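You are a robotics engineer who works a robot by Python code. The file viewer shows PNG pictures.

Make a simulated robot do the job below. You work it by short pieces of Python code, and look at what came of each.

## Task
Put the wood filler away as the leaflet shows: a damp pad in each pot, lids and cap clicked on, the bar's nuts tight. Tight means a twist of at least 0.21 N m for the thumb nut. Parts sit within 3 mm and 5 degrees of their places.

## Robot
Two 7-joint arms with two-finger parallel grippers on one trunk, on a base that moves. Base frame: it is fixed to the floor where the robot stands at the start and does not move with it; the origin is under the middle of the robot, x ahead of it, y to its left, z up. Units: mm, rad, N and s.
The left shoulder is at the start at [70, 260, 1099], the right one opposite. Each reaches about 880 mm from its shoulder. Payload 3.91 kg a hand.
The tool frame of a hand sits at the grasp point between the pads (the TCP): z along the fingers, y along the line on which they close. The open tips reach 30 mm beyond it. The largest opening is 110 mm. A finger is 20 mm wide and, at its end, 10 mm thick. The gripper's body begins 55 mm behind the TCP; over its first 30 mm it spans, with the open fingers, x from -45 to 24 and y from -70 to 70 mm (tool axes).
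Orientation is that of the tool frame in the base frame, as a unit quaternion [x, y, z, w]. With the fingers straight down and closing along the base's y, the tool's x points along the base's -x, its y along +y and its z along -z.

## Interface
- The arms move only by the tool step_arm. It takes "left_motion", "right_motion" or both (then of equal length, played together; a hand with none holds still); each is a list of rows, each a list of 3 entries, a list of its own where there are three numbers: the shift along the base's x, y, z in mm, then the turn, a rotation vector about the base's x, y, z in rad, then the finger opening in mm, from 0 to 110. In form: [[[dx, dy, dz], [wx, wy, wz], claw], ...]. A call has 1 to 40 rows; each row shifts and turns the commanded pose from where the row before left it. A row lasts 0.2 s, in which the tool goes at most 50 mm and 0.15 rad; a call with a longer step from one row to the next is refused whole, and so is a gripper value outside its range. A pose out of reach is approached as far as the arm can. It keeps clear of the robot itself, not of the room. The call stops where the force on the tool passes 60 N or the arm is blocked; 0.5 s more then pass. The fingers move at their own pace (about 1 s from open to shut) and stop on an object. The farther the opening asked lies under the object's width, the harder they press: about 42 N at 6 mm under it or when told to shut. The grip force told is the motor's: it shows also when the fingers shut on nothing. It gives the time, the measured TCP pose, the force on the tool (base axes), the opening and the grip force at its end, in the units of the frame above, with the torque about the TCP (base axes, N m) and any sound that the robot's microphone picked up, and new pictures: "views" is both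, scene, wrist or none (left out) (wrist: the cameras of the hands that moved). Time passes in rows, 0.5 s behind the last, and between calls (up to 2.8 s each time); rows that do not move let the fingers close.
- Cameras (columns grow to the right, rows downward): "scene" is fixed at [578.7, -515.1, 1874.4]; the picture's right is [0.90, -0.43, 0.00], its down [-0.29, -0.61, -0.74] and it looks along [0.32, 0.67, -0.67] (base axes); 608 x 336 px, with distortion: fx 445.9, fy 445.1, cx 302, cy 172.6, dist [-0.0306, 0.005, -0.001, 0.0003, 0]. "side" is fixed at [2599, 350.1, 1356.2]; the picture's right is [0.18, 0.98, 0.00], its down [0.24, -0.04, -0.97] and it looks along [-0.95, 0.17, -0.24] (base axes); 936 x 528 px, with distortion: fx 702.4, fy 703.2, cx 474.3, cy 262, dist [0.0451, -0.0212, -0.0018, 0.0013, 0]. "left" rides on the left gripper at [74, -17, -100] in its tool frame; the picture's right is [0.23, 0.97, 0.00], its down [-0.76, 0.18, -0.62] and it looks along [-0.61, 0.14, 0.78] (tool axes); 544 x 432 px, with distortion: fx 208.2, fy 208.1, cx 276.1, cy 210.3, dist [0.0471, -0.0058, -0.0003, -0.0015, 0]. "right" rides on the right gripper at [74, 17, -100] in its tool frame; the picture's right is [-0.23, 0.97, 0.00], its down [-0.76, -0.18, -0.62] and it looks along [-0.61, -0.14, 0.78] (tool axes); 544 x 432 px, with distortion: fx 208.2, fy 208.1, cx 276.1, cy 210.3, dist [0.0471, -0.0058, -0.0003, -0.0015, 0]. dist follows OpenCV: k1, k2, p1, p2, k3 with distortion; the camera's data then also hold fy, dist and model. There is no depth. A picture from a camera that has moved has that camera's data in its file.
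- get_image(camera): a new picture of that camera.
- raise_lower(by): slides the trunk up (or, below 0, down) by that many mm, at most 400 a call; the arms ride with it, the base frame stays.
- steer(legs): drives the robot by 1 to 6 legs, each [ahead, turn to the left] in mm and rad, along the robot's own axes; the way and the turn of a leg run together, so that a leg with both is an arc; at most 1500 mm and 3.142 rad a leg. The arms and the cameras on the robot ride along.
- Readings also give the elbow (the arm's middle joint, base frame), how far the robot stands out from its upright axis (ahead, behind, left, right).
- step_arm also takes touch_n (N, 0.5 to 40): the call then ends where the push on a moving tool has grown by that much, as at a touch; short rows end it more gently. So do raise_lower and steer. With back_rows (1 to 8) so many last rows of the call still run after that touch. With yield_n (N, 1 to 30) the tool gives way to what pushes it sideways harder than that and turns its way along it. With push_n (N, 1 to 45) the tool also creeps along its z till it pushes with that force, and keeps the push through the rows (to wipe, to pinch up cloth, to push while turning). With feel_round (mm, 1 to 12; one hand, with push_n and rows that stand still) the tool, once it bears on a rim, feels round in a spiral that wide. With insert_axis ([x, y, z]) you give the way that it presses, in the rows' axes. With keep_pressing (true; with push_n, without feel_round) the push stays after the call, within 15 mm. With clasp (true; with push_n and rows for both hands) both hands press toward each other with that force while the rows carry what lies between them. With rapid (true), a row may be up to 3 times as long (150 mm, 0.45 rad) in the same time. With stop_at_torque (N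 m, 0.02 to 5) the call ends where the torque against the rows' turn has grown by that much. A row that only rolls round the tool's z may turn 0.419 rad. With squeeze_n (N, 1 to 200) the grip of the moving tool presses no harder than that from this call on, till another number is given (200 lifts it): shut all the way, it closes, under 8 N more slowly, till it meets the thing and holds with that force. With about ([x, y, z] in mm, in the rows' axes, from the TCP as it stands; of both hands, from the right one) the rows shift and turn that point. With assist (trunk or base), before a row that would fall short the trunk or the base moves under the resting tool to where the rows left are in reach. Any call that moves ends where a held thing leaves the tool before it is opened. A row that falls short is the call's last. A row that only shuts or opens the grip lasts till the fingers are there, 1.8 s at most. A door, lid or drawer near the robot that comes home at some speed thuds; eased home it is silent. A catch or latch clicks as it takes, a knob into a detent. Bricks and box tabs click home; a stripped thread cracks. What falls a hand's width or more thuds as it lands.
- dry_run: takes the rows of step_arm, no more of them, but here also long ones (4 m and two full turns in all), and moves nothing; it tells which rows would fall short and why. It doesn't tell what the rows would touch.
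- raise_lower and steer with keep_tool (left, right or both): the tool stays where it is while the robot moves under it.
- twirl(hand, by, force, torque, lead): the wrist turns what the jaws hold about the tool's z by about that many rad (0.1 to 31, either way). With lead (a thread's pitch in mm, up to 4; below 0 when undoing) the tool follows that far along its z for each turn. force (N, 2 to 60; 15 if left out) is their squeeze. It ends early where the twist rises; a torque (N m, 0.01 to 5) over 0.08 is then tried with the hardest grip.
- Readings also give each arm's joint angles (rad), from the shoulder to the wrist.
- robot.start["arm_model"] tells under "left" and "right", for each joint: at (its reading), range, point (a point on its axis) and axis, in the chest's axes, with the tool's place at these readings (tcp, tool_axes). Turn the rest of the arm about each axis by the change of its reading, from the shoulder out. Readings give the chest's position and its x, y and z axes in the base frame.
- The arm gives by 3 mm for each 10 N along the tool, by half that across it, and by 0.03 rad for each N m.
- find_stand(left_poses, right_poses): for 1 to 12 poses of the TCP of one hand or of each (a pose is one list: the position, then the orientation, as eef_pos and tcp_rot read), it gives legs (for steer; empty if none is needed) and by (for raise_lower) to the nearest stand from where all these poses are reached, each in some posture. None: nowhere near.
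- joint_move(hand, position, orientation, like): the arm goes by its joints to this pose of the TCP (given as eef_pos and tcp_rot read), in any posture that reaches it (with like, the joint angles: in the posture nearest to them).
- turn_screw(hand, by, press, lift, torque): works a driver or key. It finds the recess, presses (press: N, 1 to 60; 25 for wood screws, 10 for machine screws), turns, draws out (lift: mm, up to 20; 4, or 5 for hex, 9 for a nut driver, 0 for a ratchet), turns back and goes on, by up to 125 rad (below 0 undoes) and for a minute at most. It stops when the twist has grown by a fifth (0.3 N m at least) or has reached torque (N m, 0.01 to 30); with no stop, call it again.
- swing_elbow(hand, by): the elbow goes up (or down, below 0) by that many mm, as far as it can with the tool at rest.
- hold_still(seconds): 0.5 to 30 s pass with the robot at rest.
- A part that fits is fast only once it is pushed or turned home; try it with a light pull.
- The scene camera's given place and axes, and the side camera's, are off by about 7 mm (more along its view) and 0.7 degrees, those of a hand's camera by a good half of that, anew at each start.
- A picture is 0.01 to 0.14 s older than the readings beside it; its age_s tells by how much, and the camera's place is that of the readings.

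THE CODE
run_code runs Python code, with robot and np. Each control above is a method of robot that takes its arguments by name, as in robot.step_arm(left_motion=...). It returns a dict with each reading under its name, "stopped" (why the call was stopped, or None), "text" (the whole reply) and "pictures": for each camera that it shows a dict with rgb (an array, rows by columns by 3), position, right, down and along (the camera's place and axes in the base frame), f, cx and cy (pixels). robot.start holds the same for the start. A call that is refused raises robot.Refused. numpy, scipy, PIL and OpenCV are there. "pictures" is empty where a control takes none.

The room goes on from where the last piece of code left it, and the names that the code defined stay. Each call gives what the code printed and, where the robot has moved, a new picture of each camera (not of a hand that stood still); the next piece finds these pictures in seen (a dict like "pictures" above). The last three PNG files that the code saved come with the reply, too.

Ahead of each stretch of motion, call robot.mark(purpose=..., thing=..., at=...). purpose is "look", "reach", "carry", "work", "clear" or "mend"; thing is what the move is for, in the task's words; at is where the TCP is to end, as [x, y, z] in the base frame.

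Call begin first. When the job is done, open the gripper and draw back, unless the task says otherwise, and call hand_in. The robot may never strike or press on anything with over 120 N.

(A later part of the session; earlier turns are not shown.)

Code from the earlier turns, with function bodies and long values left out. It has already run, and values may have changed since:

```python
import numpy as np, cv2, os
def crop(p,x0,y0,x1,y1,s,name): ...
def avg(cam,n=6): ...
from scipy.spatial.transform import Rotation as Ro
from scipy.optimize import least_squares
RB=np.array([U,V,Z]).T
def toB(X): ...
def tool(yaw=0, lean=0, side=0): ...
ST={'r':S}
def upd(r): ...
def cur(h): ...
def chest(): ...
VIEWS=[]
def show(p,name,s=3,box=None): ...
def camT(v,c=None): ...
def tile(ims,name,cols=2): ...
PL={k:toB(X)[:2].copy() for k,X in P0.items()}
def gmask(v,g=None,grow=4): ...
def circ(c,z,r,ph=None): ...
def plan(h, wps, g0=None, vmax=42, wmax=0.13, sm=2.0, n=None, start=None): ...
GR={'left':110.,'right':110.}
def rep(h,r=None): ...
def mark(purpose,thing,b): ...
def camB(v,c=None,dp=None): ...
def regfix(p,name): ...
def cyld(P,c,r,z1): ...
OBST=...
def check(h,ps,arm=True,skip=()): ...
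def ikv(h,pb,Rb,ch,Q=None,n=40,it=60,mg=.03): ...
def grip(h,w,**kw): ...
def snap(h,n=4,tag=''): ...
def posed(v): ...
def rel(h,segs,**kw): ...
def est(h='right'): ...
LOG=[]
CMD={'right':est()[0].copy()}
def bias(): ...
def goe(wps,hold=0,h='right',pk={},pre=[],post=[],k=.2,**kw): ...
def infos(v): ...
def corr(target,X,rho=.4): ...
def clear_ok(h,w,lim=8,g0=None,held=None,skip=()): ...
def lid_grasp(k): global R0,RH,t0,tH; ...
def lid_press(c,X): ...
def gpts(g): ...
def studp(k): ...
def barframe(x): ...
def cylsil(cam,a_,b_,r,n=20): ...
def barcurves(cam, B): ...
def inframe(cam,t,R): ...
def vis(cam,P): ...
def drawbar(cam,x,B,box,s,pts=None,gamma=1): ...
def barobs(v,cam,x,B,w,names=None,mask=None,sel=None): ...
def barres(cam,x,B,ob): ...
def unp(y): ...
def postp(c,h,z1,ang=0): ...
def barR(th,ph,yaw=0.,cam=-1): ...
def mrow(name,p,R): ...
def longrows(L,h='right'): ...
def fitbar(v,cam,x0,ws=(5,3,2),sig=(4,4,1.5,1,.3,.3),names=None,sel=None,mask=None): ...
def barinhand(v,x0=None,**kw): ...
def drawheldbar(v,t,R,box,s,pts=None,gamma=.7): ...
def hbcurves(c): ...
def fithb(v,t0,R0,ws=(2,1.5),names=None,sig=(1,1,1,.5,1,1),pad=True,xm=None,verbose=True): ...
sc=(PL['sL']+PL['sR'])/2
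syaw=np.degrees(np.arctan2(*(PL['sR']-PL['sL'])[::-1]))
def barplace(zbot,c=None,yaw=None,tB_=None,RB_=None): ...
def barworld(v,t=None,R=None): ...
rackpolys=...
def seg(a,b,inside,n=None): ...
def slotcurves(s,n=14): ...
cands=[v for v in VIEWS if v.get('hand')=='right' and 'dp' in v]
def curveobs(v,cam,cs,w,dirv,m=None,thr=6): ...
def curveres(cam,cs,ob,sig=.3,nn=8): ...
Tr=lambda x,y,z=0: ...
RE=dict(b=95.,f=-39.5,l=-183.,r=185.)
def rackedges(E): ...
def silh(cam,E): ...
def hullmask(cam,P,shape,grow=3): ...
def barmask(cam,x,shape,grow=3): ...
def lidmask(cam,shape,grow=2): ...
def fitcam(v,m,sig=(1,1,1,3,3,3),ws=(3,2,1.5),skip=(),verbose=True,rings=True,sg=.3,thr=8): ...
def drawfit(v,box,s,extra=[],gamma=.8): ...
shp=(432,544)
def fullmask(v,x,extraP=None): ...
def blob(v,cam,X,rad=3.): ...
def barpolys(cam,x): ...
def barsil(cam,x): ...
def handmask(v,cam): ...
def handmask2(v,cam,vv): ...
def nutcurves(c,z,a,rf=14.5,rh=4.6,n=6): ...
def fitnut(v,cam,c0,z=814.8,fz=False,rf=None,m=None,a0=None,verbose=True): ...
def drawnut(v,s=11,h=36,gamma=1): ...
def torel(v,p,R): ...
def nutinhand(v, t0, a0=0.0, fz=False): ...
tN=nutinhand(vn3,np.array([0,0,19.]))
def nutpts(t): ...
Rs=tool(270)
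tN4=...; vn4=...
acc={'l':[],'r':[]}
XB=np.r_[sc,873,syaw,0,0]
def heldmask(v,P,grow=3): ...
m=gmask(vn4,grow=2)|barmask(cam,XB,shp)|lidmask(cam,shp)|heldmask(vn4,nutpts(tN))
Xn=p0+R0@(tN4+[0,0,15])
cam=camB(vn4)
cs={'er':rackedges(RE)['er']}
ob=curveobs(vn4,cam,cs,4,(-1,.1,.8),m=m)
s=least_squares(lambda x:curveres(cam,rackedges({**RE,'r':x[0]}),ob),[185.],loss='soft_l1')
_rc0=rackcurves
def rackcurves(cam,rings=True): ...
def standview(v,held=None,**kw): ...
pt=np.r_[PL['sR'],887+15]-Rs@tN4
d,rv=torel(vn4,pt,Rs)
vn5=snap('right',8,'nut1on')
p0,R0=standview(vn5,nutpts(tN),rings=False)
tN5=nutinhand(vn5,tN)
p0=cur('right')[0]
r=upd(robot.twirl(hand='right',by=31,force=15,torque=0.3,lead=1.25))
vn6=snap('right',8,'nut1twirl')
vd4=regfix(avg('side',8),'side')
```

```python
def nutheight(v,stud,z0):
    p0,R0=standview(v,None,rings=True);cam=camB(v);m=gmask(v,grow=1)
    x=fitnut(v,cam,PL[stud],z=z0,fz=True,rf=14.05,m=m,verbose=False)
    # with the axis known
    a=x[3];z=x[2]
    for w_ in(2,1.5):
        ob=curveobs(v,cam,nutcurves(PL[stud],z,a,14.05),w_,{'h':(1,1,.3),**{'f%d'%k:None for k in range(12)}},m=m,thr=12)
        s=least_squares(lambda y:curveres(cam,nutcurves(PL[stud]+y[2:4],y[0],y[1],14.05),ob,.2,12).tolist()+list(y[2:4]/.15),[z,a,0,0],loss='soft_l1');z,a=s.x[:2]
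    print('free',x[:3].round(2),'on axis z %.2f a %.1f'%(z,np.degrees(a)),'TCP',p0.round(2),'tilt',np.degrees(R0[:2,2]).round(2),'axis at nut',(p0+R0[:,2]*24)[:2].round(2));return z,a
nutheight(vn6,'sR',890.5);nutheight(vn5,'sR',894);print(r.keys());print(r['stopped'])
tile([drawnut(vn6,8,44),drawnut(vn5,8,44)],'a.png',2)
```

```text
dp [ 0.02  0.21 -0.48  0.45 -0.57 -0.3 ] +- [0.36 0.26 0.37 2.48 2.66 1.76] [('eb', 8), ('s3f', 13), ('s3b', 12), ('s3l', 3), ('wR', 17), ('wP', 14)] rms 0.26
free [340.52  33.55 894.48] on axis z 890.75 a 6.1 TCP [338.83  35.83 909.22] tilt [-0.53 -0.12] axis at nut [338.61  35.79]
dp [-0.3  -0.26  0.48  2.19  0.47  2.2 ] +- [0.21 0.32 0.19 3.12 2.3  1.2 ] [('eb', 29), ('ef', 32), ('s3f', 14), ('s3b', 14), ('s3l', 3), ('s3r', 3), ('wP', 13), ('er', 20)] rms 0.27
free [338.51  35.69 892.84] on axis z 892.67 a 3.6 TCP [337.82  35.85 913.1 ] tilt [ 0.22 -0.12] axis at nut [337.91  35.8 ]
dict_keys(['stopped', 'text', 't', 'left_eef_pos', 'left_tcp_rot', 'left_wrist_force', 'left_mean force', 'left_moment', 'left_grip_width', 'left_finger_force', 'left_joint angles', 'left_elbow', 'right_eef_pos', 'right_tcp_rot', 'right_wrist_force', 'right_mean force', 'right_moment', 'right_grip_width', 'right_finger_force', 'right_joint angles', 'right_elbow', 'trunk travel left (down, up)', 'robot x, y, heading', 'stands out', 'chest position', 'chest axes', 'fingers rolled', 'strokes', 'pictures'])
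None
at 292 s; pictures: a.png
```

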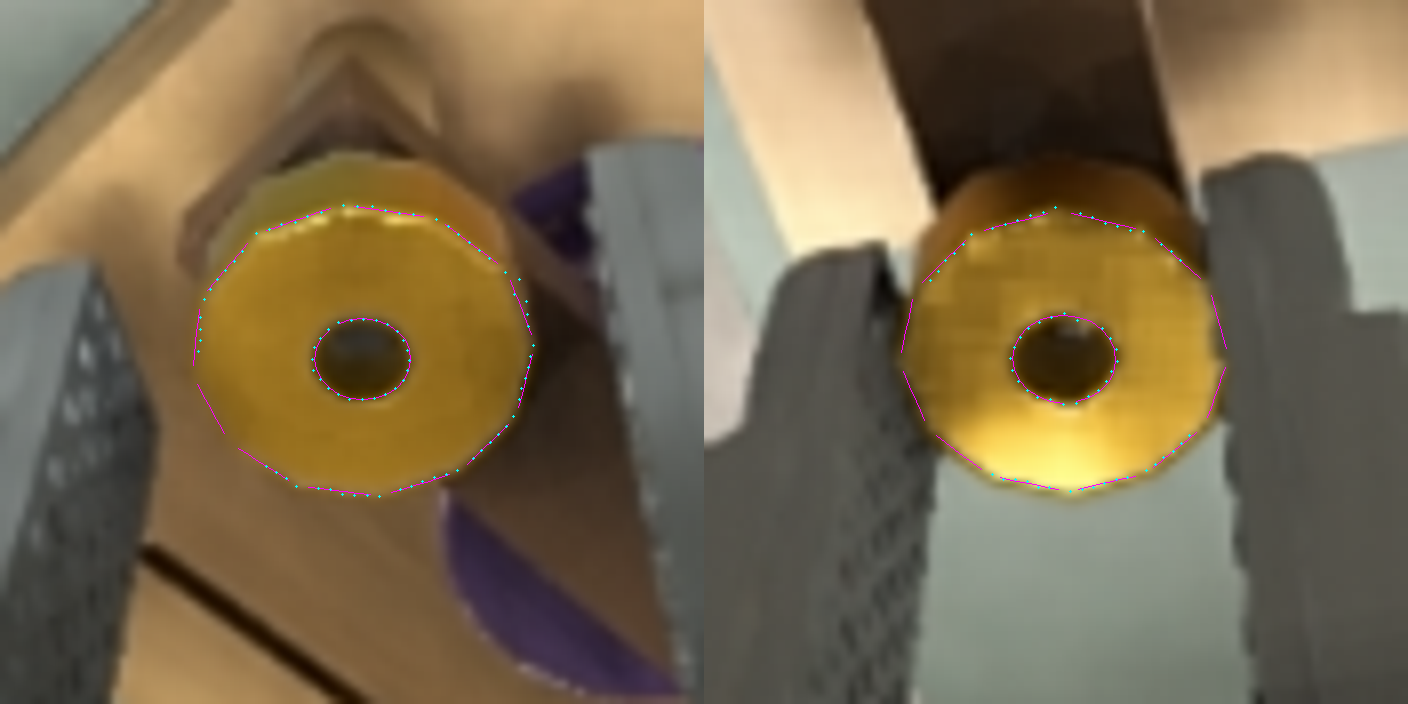

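```python
mark('work','thumb nut',cur('right')[0]+[0,0,-2.5])
r=upd(robot.twirl(hand='right',by=20,force=15,torque=0.3,lead=1.25));print(r['stopped']);print(r['text'][r['text'].find('chest axes'):]);rep('right');print(r['right_joint angles'])
vn7=snap('right',8,'nut1twirl2');show(vn7,'a.png',2)
vd4=regfix(avg('side',8),'side');crop(vd4,325,275,375,330,16,'b.png')
nutheight(vn7,'sR',888)
```

```text
the twist at the wrist rose to the torque asked for
chest axes: [[-0.8556, 0.5176, -0.0002], [-0.5176, -0.8556, 0.0], [-0.0001, 0.0001, 1.0]]
fingers rolled: 5.62
strokes: 4
stopped: the twist at the wrist rose to the torque asked for
right t 327.4 p [338.82  36.22 906.5 ] yaw 105.37 z [-0.81 -0.05] F [ 0.22  0.01 -1.3 ] M [ 0.01  0.03 -0.01] w 42.9 gf 0.0
[1.175, 0.731, -1.623, 2.22, -1.48, -0.433, 1.813]
dp [-0.08 -0.11  0.25  0.51 -0.3  -0.71] +- [0.26 0.25 0.26 2.53 2.51 1.49] [('eb', 40), ('ef', 14), ('s3f', 7), ('s3b', 9), ('s3r', 3), ('wR', 4), ('wP', 6)] rms 0.28
free [341.37  35.78 893.07] on axis z 889.33 a 9.5 TCP [338.1   35.7  907.18] tilt [-0.74 -0.04] axis at nut [337.79  35.68]
at 327 s; pictures: scene, right, side, a.png, b.png
```

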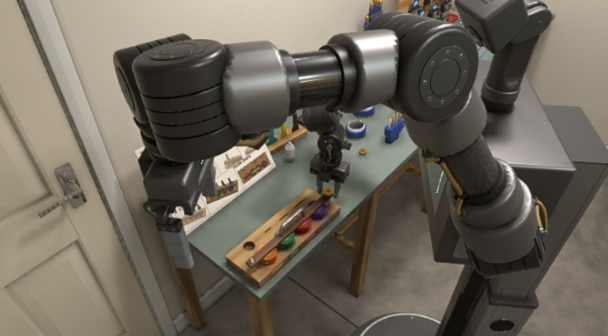

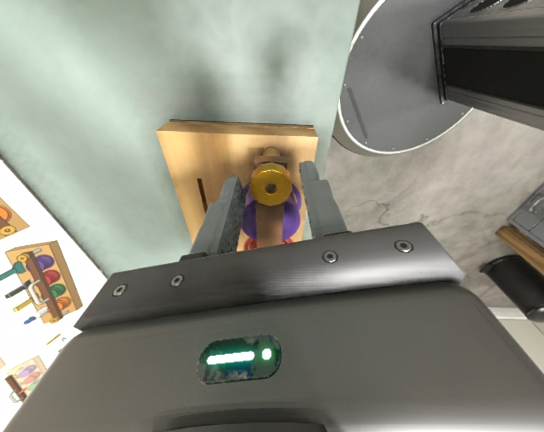

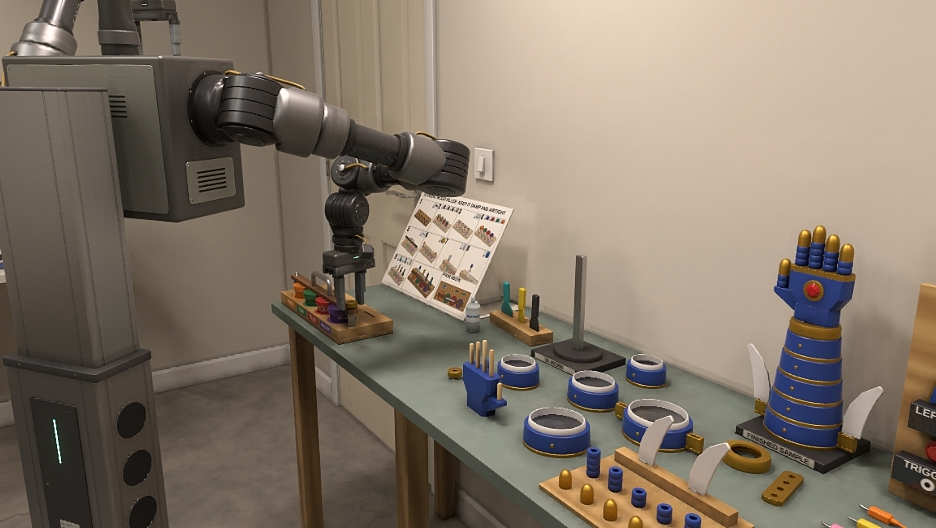

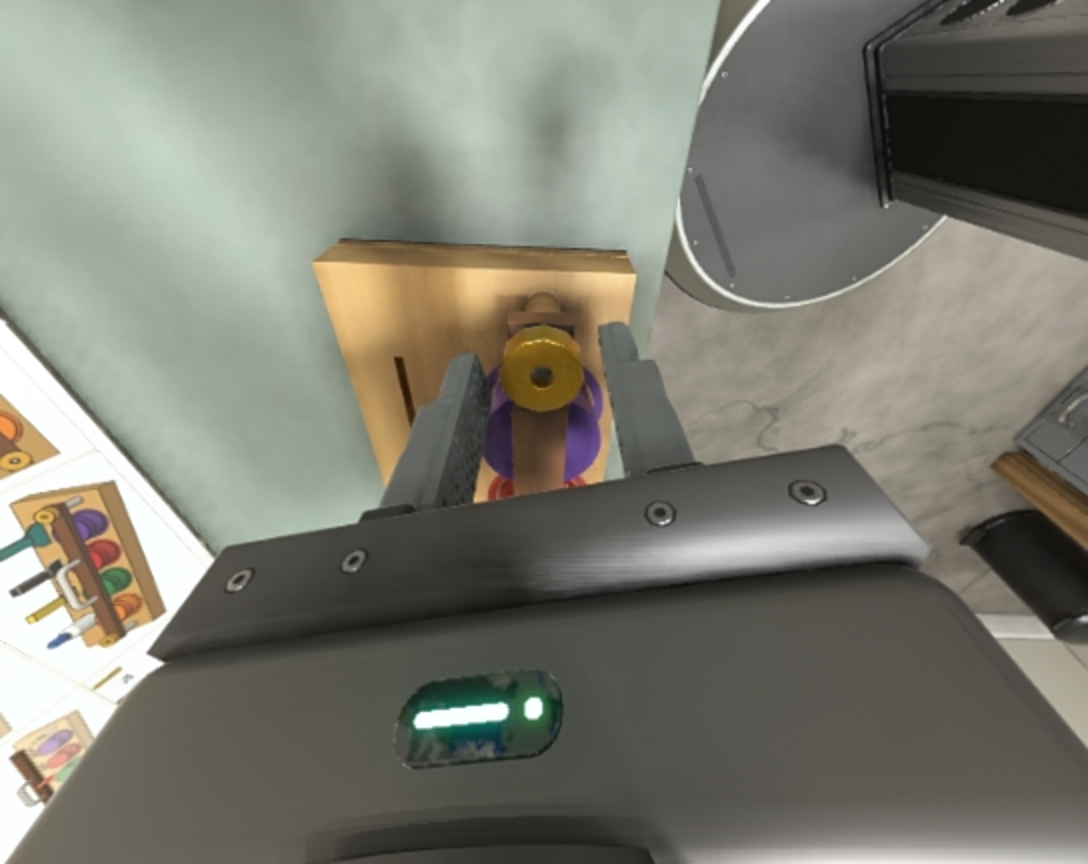

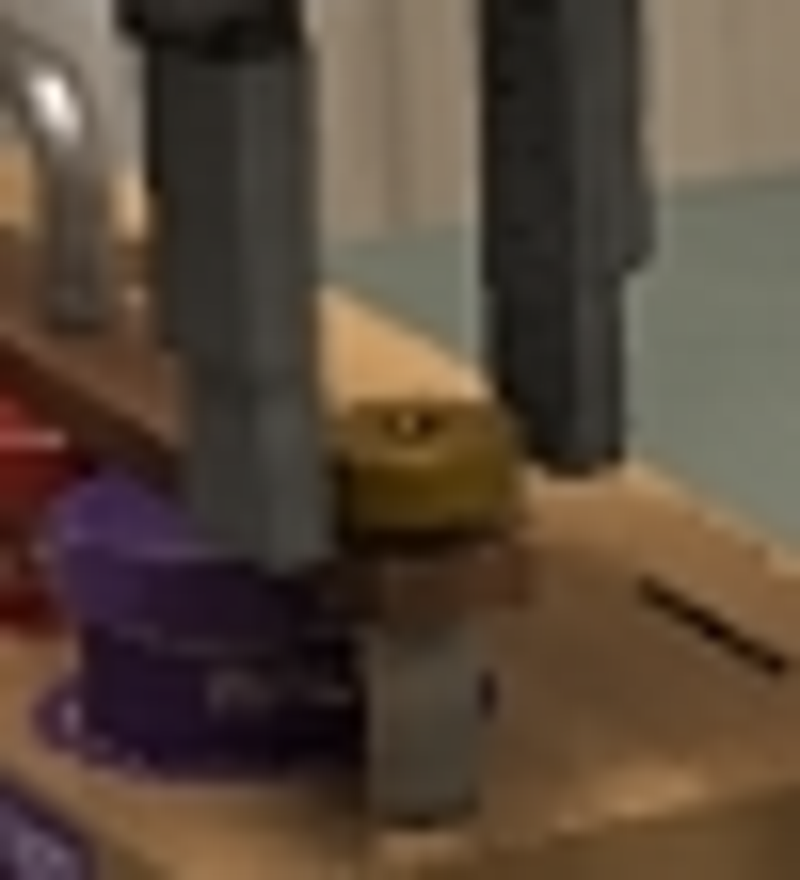

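```python
def resync(h='right'):
    CMD[h]=est(h)[0].copy();t=ST['r']['t']
    LOG.extend([(t,np.zeros(3),CMD[h].copy())]*10)
resync()
for i in(38,39,57): fitnut(VIEWS[i],camB(VIEWS[i]),PL['nut2'],rf=14.05)
OBST['nutR']=lambda P:cyld(P,PL['sR'],15,889)
```

```text
nut [649.98 114.19 814.8 ] a -0.8 rf,rh [14.45  4.22] rms 4.02 13
nut [650.02 114.26 814.8 ] a -0.6 rf,rh [14.46  4.22] rms 4.12 13
nut [650.6  114.35 814.8 ] a -1.5 rf,rh [14.05  3.96] rms 1.14 5
at 327 s; pictures: none, as the robot has not moved
```

```python
p0,R0=est();hn=np.r_[650.0,114.2,860];Rn=tool(209)
w=[(p0+[0,0,24],tool(106),43,16),([560,95,915],tool(180),43),(hn+[-5,0,20],Rn,43),(hn,Rn,43,16)]
GR['right']=43
ps=plan('right',w,g0=43);print(len(ps));check('right',ps[2:],skip=('table',))
if clear_ok('right',w,lim=3,g0=43,skip=('table',)):
    mark('reach','second thumb nut',hn);r=goe(w,hold=1);print(r['stopped']);rep('right');print(r['right_joint angles'])
    vm1=snap('right',6,'nut2hover');show(vm1,'a.png',2)
    xn=fitnut(vm1,camB(vm1),PL['nut2']);drawnut(vm1).save('b.png');print(posed(vm1)[0],np.degrees(posed(vm1)[1][:,2]))
```

```text
20
{'hand': (56, 'hand', 17), 'rings': (39, 'hand', 17), 'studs': (16, 'hand', 0), 'pots': (33, 'hand', 0), 'bar': (18, 'hand', 0), 'nutR': (8, 'hand', 0)} ikerr 0.0 q [ 0.99  1.55 -1.81  1.95 -0.8  -0.28 -1.18]
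elbow [ 802.63   39.46 1289.12] j5 [ 663.62  131.16 1124.46] j6 [ 650.02  114.19 1050.  ] reach 434.1656218110827
clear {'rings': (39, 19), 'studs': (15, 0), 'pots': (21, 0), 'bar': (5, 0), 'nutR': (8, 0)}
right t 331.6 p [650.28 114.72 859.6 ] yaw -150.83 z [0. 0.] F [-0.02  0.45  0.6 ] M [-0.01  0.03  0.02] w 42.9 gf 0.0
   meas-cmd [ 0.28  0.52 -0.4 ]
None
right t 331.6 p [650.28 114.72 859.6 ] yaw -150.83 z [0. 0.] F [-0.02  0.45  0.6 ] M [-0.01  0.03  0.02] w 42.9 gf 0.0
[1.101, 1.555, -1.916, 1.951, -0.791, -0.281, -1.189]
nut [649.68 114.56 814.8 ] a -0.4 rf,rh [14.01  4.57] rms 0.78 13
[650.25 114.97 859.83] [ -0.11   0.02 -57.3 ]
at 332 s; pictures: scene, right, side, a.png, b.png
```

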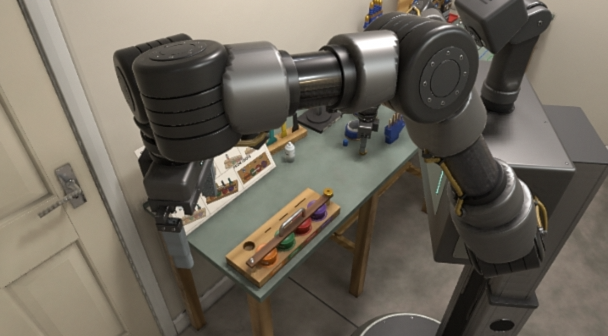

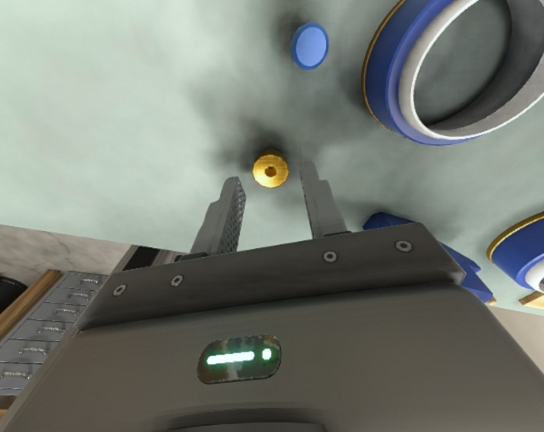

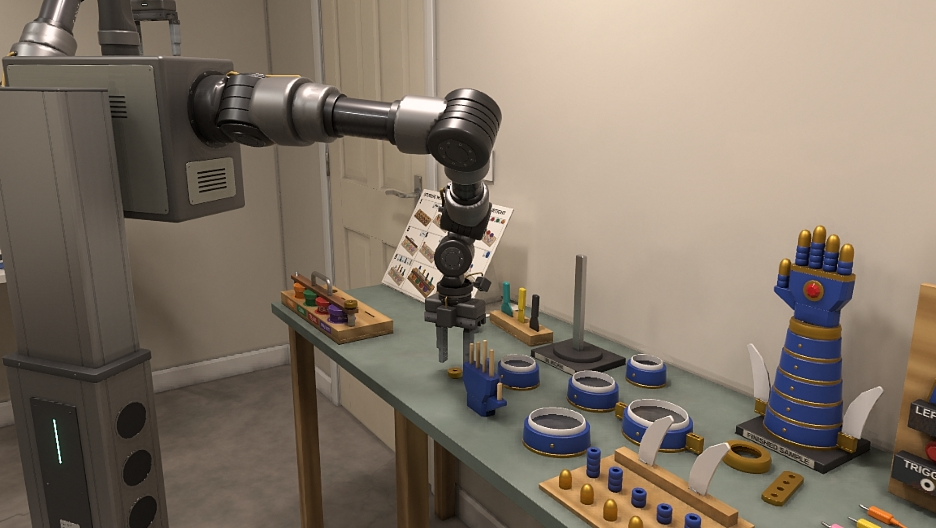

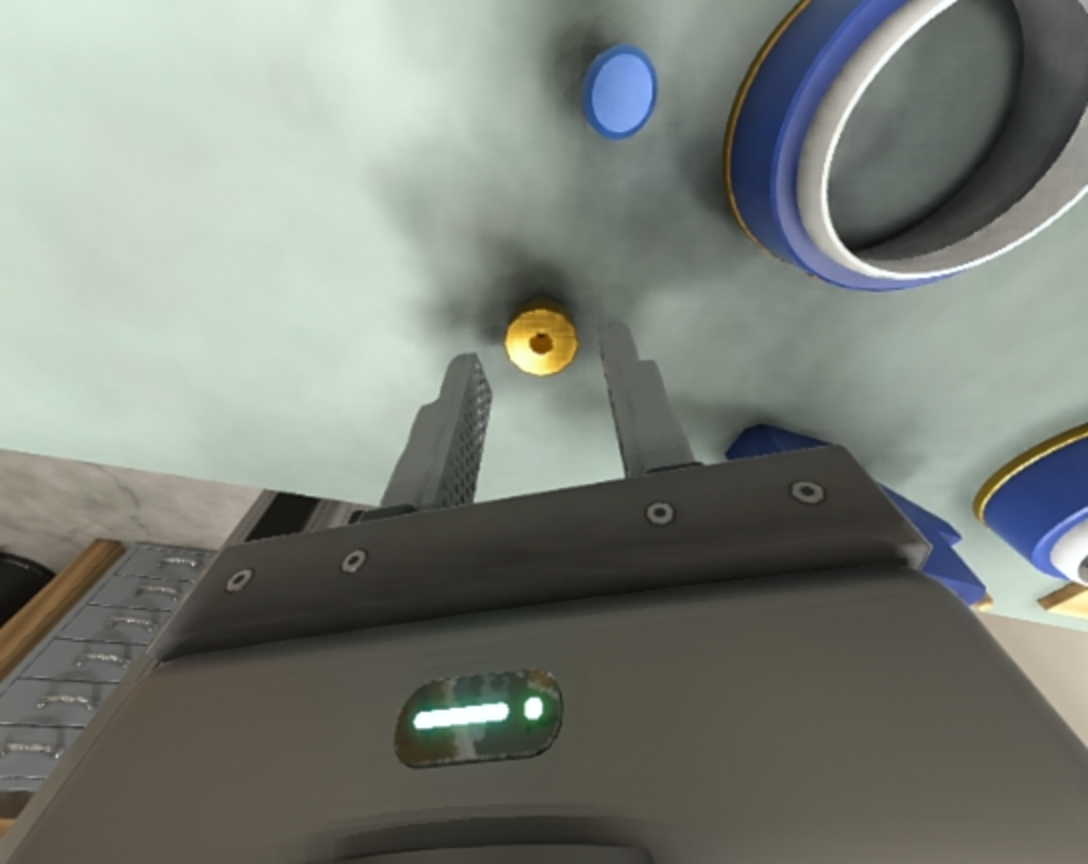

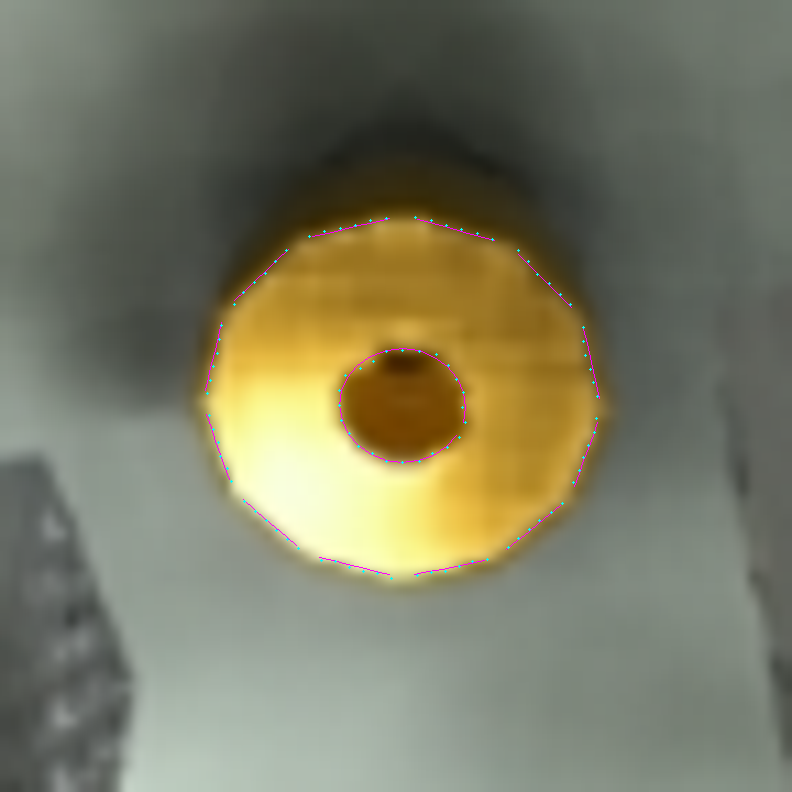

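```python
Rn=tool(210+np.degrees(xn[3]));d,rv=torel(vm1,[xn[0],xn[1],833.8],Rn);print(d,np.degrees(rv))
mark('reach','second thumb nut',[xn[0],xn[1],833.8])
r=rel('right',[(d*[1,1,.65],3,40,rv),(d*[0,0,.35],3,38)]);print(r['stopped']);rep('right')
vm2=snap('right',6,'nut2at');xn2=fitnut(vm2,camB(vm2),xn[:2],a0=xn[3],rf=14.05);p0,R0=posed(vm2);tt=R0.T@(xn2[:3]-p0);print('nut in tool',tt)
if abs(tt[0])<.9 and abs(tt[1])<1.5:
    r=grip('right',0,squeeze_n=20);rep('right')
    vm3=snap('right',6,'nut2grip');tN=nutinhand(vm3,np.array([0,0,tt[2]]));nutinhand(vm3,np.array([0,0,19.]),fz=True)
    hs=np.r_[PL['sL'],884.3+6+15]-Rs@tN;print(hs);p0=cur('right')[0]
    w=[(p0+[-12,0,45],None,0,25),([400,90,960],tool(240),0),([110,52,968],Rs,0),(hs+[6,1,12],Rs,0,30),(hs,Rs,0,10)]
    if 24<ST['r']['right_grip_width']<30 and clear_ok('right',w,lim=4,held=nutpts(tN),skip=('table',)):
        mark('carry','second thumb nut',hs);r=goe(w,hold=2);print(r['stopped']);rep('right');print(r['right_joint angles'])
        vm4=snap('right',8,'nut2stud');show(vm4,'a.png',2);tN4=nutinhand(vm4,tN)
        p0,R0=standview(vm4,nutpts(tN));print('nut bottom',p0+R0@(tN4+[0,0,15]),'stud',PL['sL'],np.degrees(R0[:2,2]))
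        drawfit(vm4,(150,60,420,260),4.5,rackpolys()[:4]).save('b.png')
```

```text
[ -0.57  -0.41 -26.03] [-0.02 -0.11  0.52]
right t 333.2 p [649.96 113.99 835.4 ] yaw -150.36 z [-0.08 -0.08] F [-1.08  0.04 -0.2 ] M [-0.01  0.    0.01] w 38.2 gf 0.0
   meas-cmd [0.52 0.21 1.43]
None
right t 333.2 p [649.96 113.99 835.4 ] yaw -150.36 z [-0.08 -0.08] F [-1.08  0.04 -0.2 ] M [-0.01  0.    0.01] w 38.2 gf 0.0
nut [649.12 114.94 814.8 ] a -0.9 rf,rh [14.05  4.6 ] rms 0.99 12
nut in tool [ 0.36 -0.26 20.38]
right t 334.6 p [649.52 113.75 835.1 ] yaw -150.36 z [-0.08 -0.08] F [ 0.07 -0.58  1.1 ] M [-0.01  0.    0.01] w 28.1 gf 20.5
   meas-cmd [ 0.09 -0.04  1.13]
right t 334.6 p [649.52 113.75 835.1 ] yaw -150.36 z [-0.08 -0.08] F [ 0.07 -0.58  1.1 ] M [-0.01  0.    0.01] w 28.1 gf 20.5
nut top in tool [ 0.04 -0.17 20.38] a -0.2
nut top in tool [ 0.27 -0.11 20.  ] a -0.2
[  2.86  34.46 925.68]
clear {'studs': (4, 22), 'pots': (33, 22), 'bar': (14, 16), 'nutR': (44, 10)}
right t 339.5 p [  4.13  32.64 924.3 ] yaw -90.21 z [0.25 0.06] F [-0.05  0.13 -0.5 ] M [ 0.02  0.04 -0.01] w 28.1 gf 19.9
   meas-cmd [ 1.25 -1.65 -1.12]
None
right t 339.5 p [  4.13  32.64 924.3 ] yaw -90.21 z [0.25 0.06] F [-0.05  0.13 -0.5 ] M [ 0.02  0.04 -0.01] w 28.1 gf 19.9
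[1.51, -0.173, -2.011, 1.07, -1.166, 0.147, -1.243]
nut top in tool [-0.07 -0.12 20.38] a -0.4
dp [-0.05  0.84  0.67  2.01  0.49 -0.43] +- [0.32 0.45 0.3  3.78 2.32 1.31] [('eb', 47), ('ef', 21), ('s1f', 4), ('s1b', 4), ('s1l', 3), ('wB', 72), ('wG', 5)] rms 0.27
nut bottom [  3.98  34.32 889.93] stud [ 2.81 34.29] [0.17 0.17]
at 340 s; pictures: scene, right, side, a.png, b.png
```

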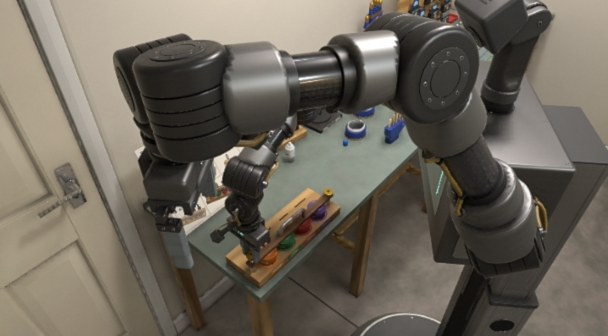

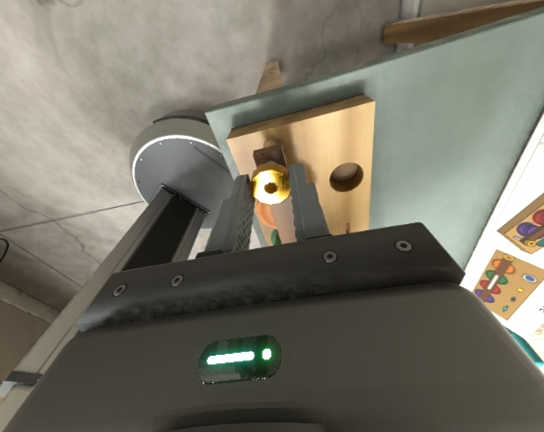

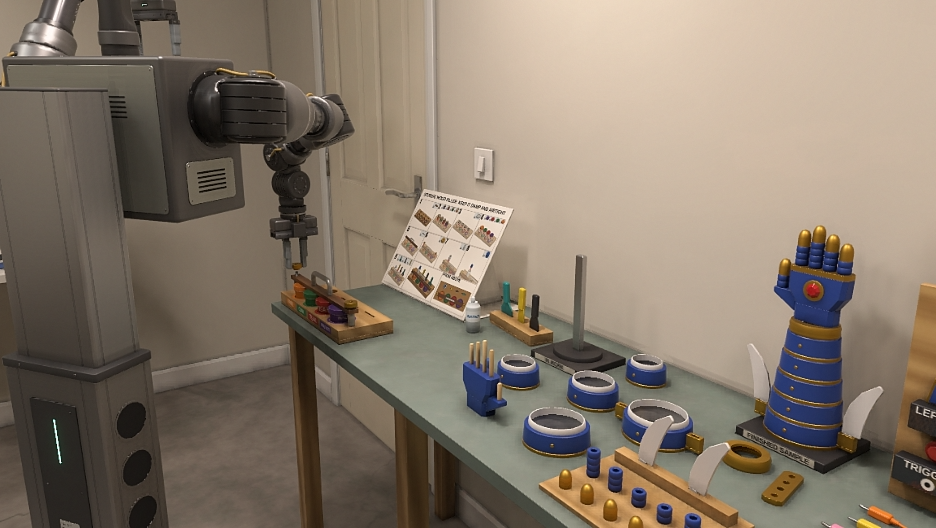

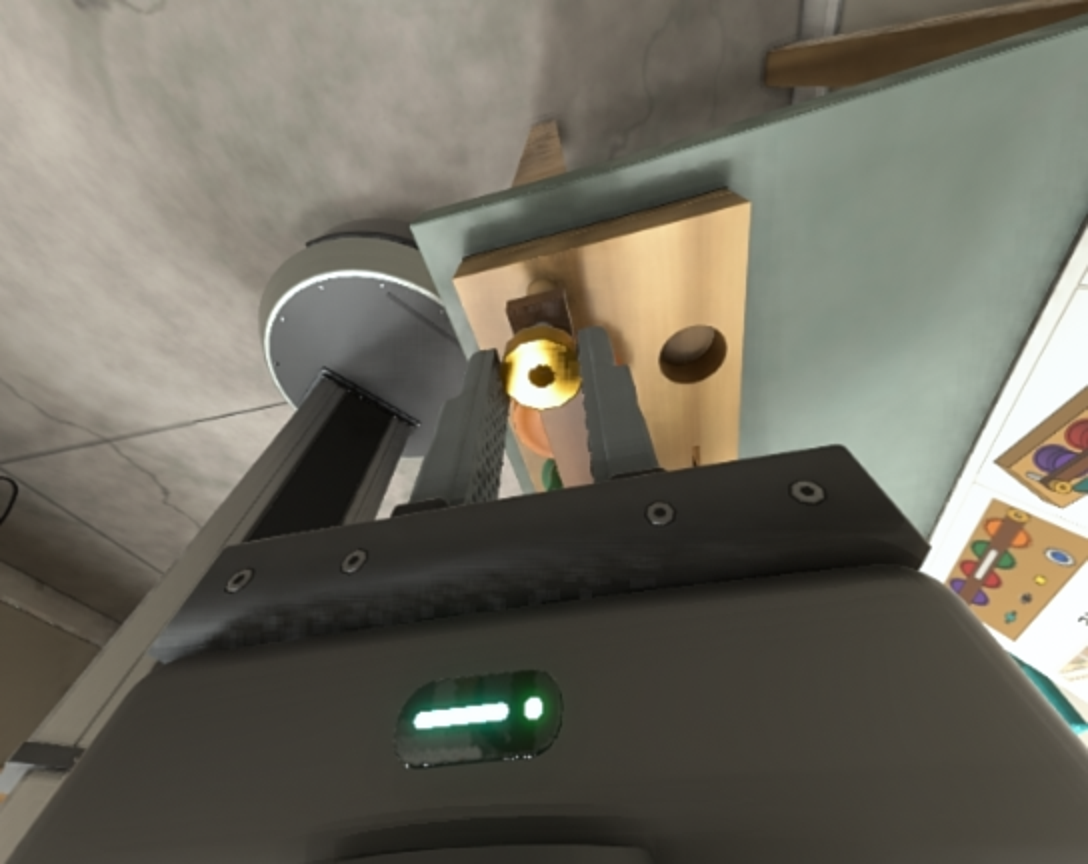

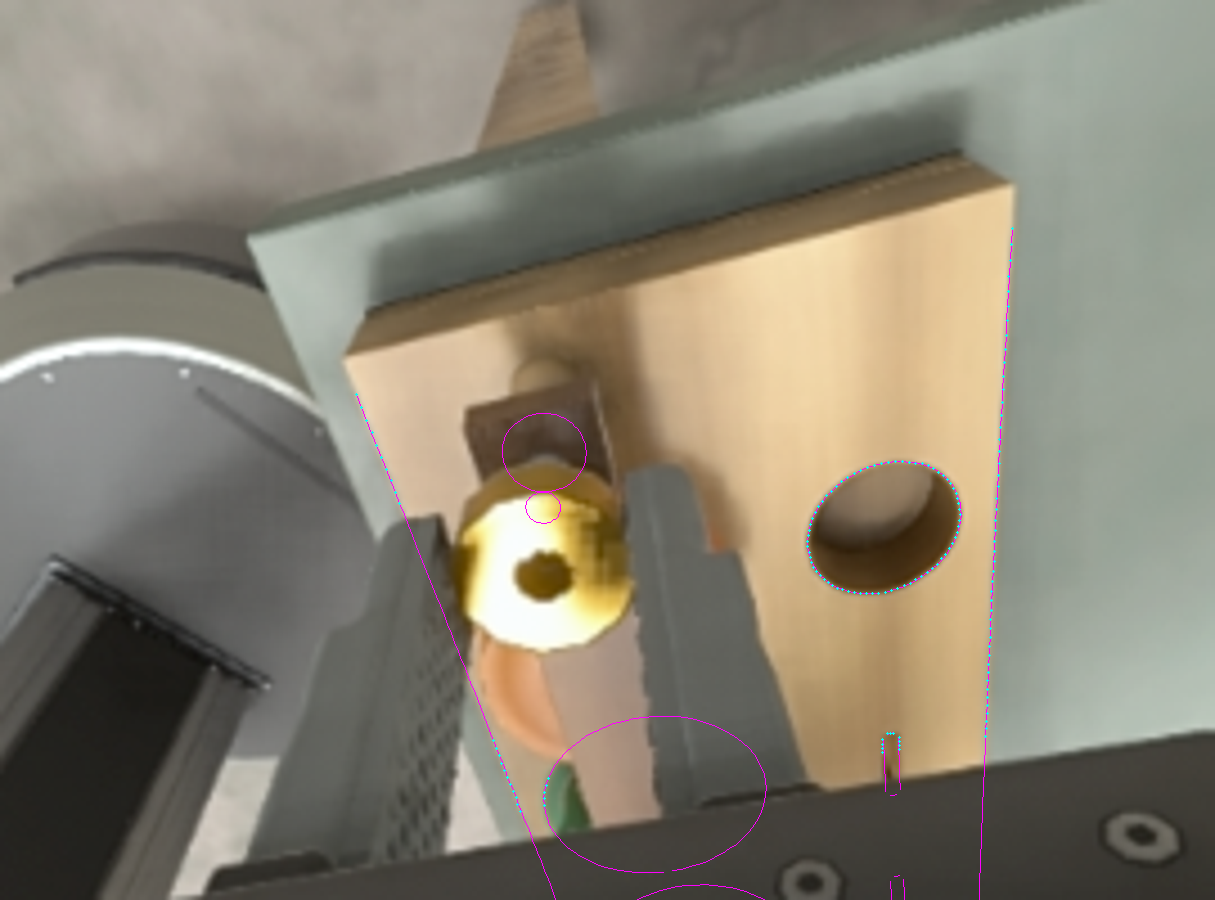

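```python
p0,R0=posed(vm4);pt=np.r_[PL['sL'],887+15]-Rs@tN4;d,rv=torel(vm4,pt,Rs);print(d,CMD['right'],bias(),p0)
d[:2]=corr(pt[:2],p0,rho=.55);print(d,np.degrees(rv))
mark('carry','second thumb nut',pt+[0,0,-8])
r=rel('right',[(d,2,0,rv),([0,0,-13],13)],touch_n=3);print(r['stopped']);rep('right')
vm5=snap('right',8,'nut2on');p0,R0=standview(vm5,nutpts(tN));tN5=nutinhand(vm5,tN);print('nut bottom',p0+R0@(tN5+[0,0,15]),np.degrees(R0[:2,2]))
```

```text
[-1.06  0.08 -2.93] [  2.88  34.29 925.42] [ 0.11 -0.05  0.05] [  3.81  34.33 925.31]
[-0.7   0.12 -2.93] [-0.17  0.17  0.23]
right t 342.5 p [  2.88  33.75 913.3 ] yaw -89.65 z [ 0.11 -0.02] F [ 1.71 -0.1  -2.4 ] M [-0.05 -0.01  0.01] w 27.6 gf 19.0
  >> stopped in row 13 (right hand): the force on the tool changed by as much as was asked; the commanded pose now lies on the row's line, as far along as the tool got ["stopped in row 13 (right hand): the force on the tool changed by as much as was asked; the commanded pose now lies on the row's line, as far along as the tool got"]
   meas-cmd [ 0.69 -0.66  0.13]
stopped in row 13 (right hand): the force on the tool changed by as much as was asked; the commanded pose now lies on the row's line, as far along as the tool got
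right t 342.5 p [  2.88  33.75 913.3 ] yaw -89.65 z [ 0.11 -0.02] F [ 1.71 -0.1  -2.4 ] M [-0.05 -0.01  0.01] w 27.6 gf 19.0
dp [ 0.37  0.56  0.3   0.31 -0.51 -0.83] +- [0.35 0.31 0.25 2.85 2.61 1.67] [('eb', 42), ('ef', 13), ('wB', 72)] rms 0.16
nut top in tool [-0.16 -0.1  20.38] a 0.3
nut bottom [  3.17  34.36 878.25] [0.19 0.02]
at 343 s; pictures: scene, right, side
```

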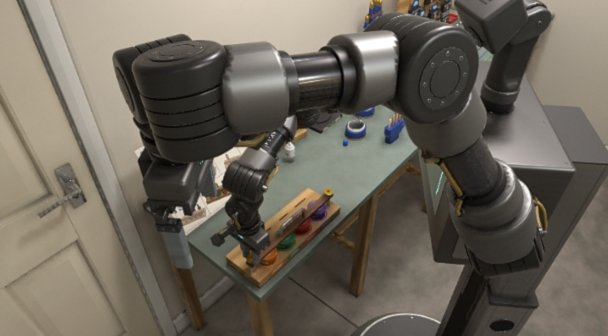

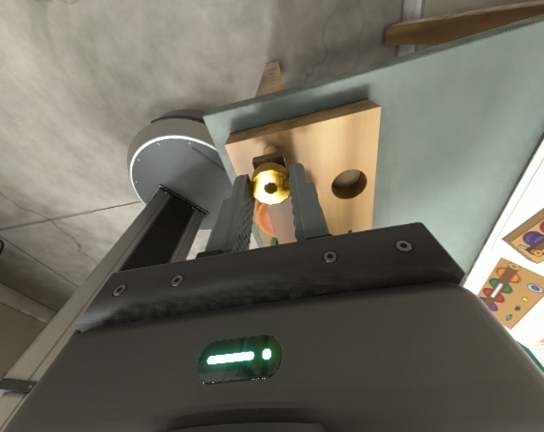

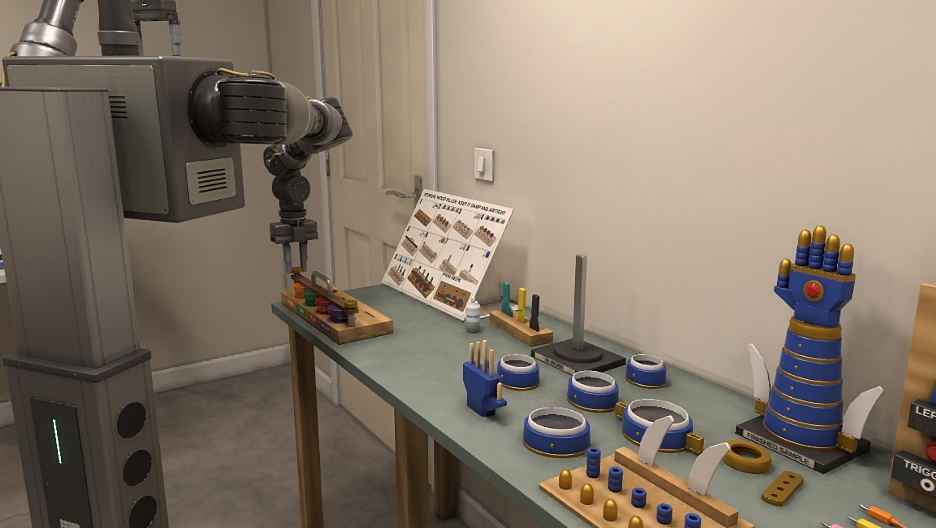

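```python
mark('work','second thumb nut',cur('right')[0]+[0,0,-5])
tot=0
for i in range(2):
    r=upd(robot.twirl(hand='right',by=31 if i==0 else 16,force=15,torque=0.3,lead=1.25));print(r['text'][r['text'].find('fingers rolled'):]);rep('right');print(r['right_joint angles']);tot+=r['fingers rolled']
    vm6=snap('right',8,'nut2twirl');z,a=nutheight(vm6,'sL',893.3-tot/6.283*1.25)
    if r['stopped'] or z>892.3: break
show(vm6,'a.png',2)
vd4=regfix(avg('side',8),'side');crop(vd4,275,250,375,335,10,'b.png')
```

```text
fingers rolled: 7.994
strokes: 10
right t 403.1 p [  1.33  33.23 909.6 ] yaw 14.82 z [ 0.79 -0.23] F [-0.83 -0.4   0.3 ] M [-0.02  0.01  0.  ] w 43.1 gf 0.0
[1.269, -0.175, -1.492, 0.81, -1.471, -0.302, 2.878]
dp [ 0.46  0.11  0.15  5.7  -0.43  0.86] +- [0.19 0.28 0.29 1.69 1.72 1.31] [('eb', 84), ('s1f', 14), ('s1b', 14), ('s1l', 3), ('s1r', 3), ('s2b', 4), ('s2l', 3), ('wG', 24), ('wR', 12), ('el', 18)] rms 0.3
free [  2.74  31.53 895.71] on axis z 892.11 a -11.5 TCP [  2.2   34.26 909.86] tilt [0.91 0.12] axis at nut [ 2.58 34.31]
fingers rolled: 6.178
strokes: 9
right t 468.7 p [  1.16  36.04 905.9 ] yaw 5.18 z [ 1.24 -0.94] F [ 0.21 -0.75 -0.3 ] M [ 0.02 -0.02 -0.01] w 45.3 gf 0.0
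[1.265, -0.192, -1.489, 0.75, -1.464, -0.29, 3.005]
dp [ 0.07 -0.78  0.08  0.92 -1.65 -1.9 ] +- [0.2  0.31 0.36 1.59 1.74 1.46] [('eb', 97), ('s1f', 14), ('s1b', 14), ('s1l', 3), ('s1r', 3), ('s2f', 9), ('s2b', 11), ('s2l', 3), ('wB', 20), ('wG', 20), ('wR', 18)] rms 0.24
free [  1.79  32.23 894.42] on axis z 891.93 a 2.6 TCP [  0.11  35.63 906.68] tilt [ 1.33 -0.87] axis at nut [ 0.67 35.26]
at 469 s; pictures: scene, right, side, a.png, b.png
```

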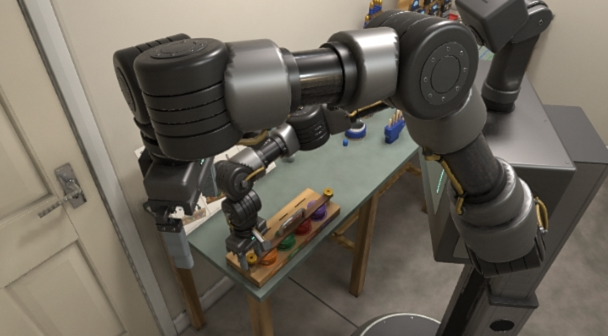

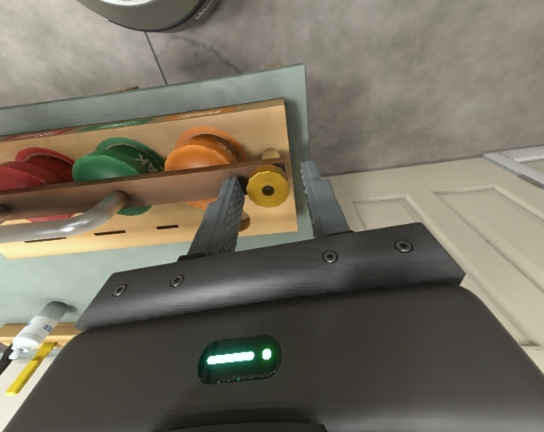

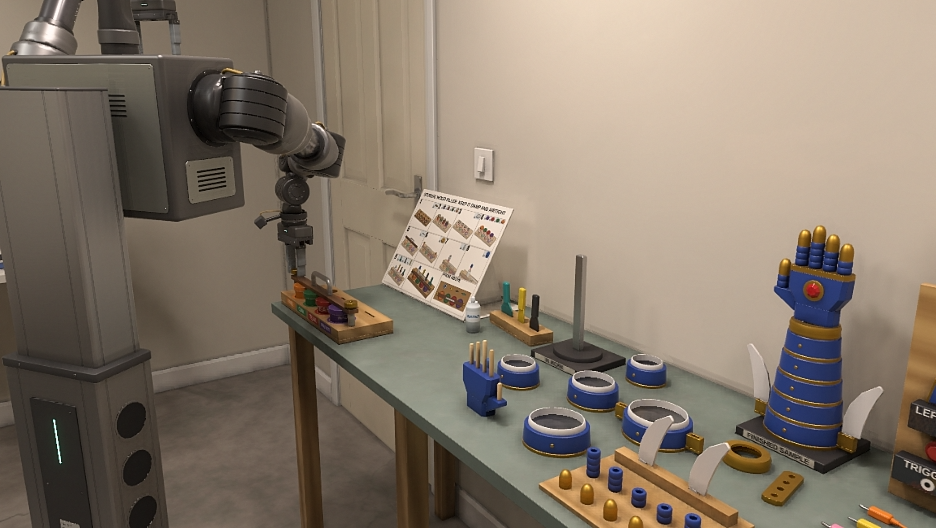

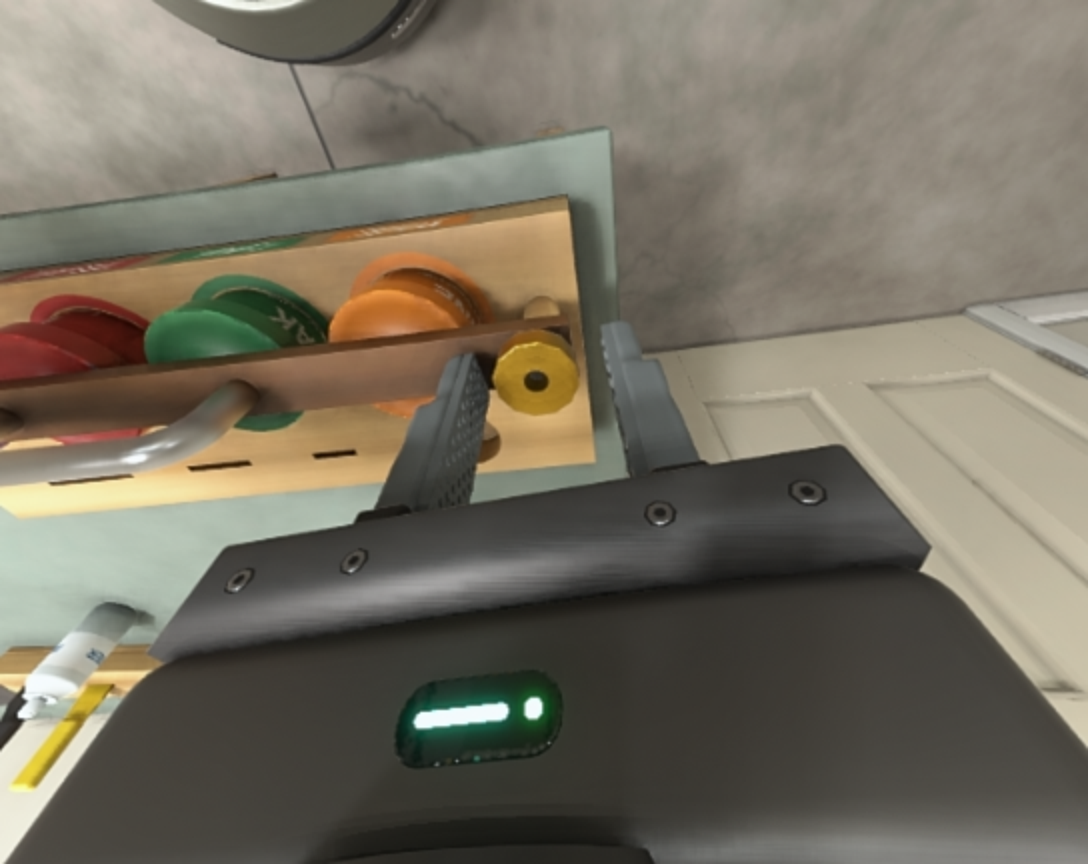

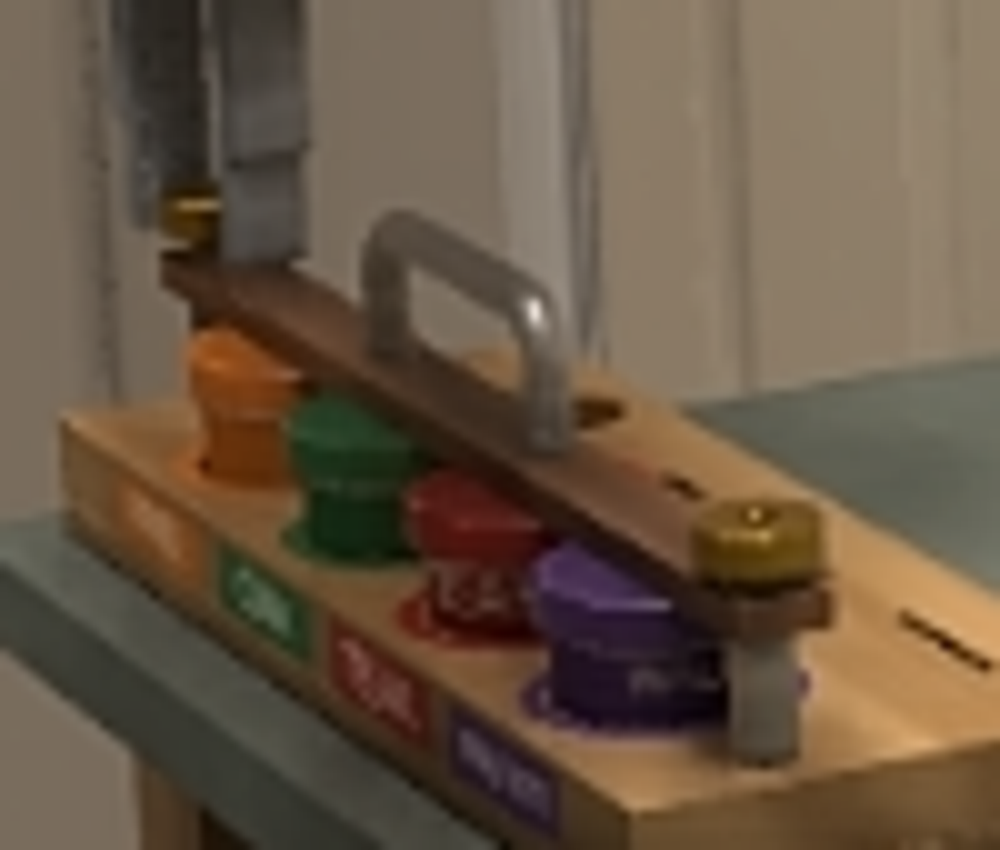

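```python
print(toB(ST['r']['right_elbow']),chest()[0])
ch=chest();Q,P=ikv('right',np.r_[PL['sL'],910],tool(180),ch,n=300,it=40,mg=0.)
ok=(Q[:,2]<0)&(Q[:,0]>.9);Q,P=Q[ok],P[ok];o=np.argsort(P[:,3,2]);last=0
for i in o:
    if P[i,3,2]-last>14: print(P[i,3].round(),Q[i].round(2));last=P[i,3,2]
print(RB.T@Ro.from_quat(ST['r']['right_tcp_rot']).as_matrix())
for n in(1,):
    try: print(robot.dry_run(right_motion=[[[0,0,0],[0,0,.419],45]]*12)['text'])
    except Exception as e: print(e)
```

```text
[ 225.21   30.1  1210.  ] [ 334.4  -405.69 1315.4 ]
[ 234.   39. 1207.] [ 1.26 -0.16 -1.49  0.85 -1.46 -0.31  0.01]
[ 232.   42. 1221.] [ 1.32 -0.15 -1.63  0.89 -1.4  -0.19  0.07]
[ 228.   45. 1238.] [ 1.38 -0.16 -1.78  0.94 -1.31 -0.05  0.15]
[ 225.   45. 1253.] [ 1.43 -0.17 -1.91  0.98 -1.23  0.05  0.22]
[ 221.   44. 1269.] [ 1.48 -0.19 -2.04  1.03 -1.14  0.15  0.31]
[ 215.   39. 1287.] [ 1.54 -0.21 -2.18  1.08 -1.01  0.25  0.41]
[ 209.   34. 1302.] [ 1.59 -0.24 -2.3   1.12 -0.9   0.32  0.5 ]
[ 203.   26. 1316.] [ 1.64 -0.27 -2.42  1.15 -0.77  0.38  0.59]
[ 195.   14. 1330.] [ 1.69 -0.32 -2.56  1.19 -0.61  0.43  0.71]
[[ 0.09 -1.    0.02]
 [-1.   -0.09 -0.02]
 [ 0.02 -0.02 -1.  ]]
every row is in reach
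at 469 s; pictures: scene, side
```

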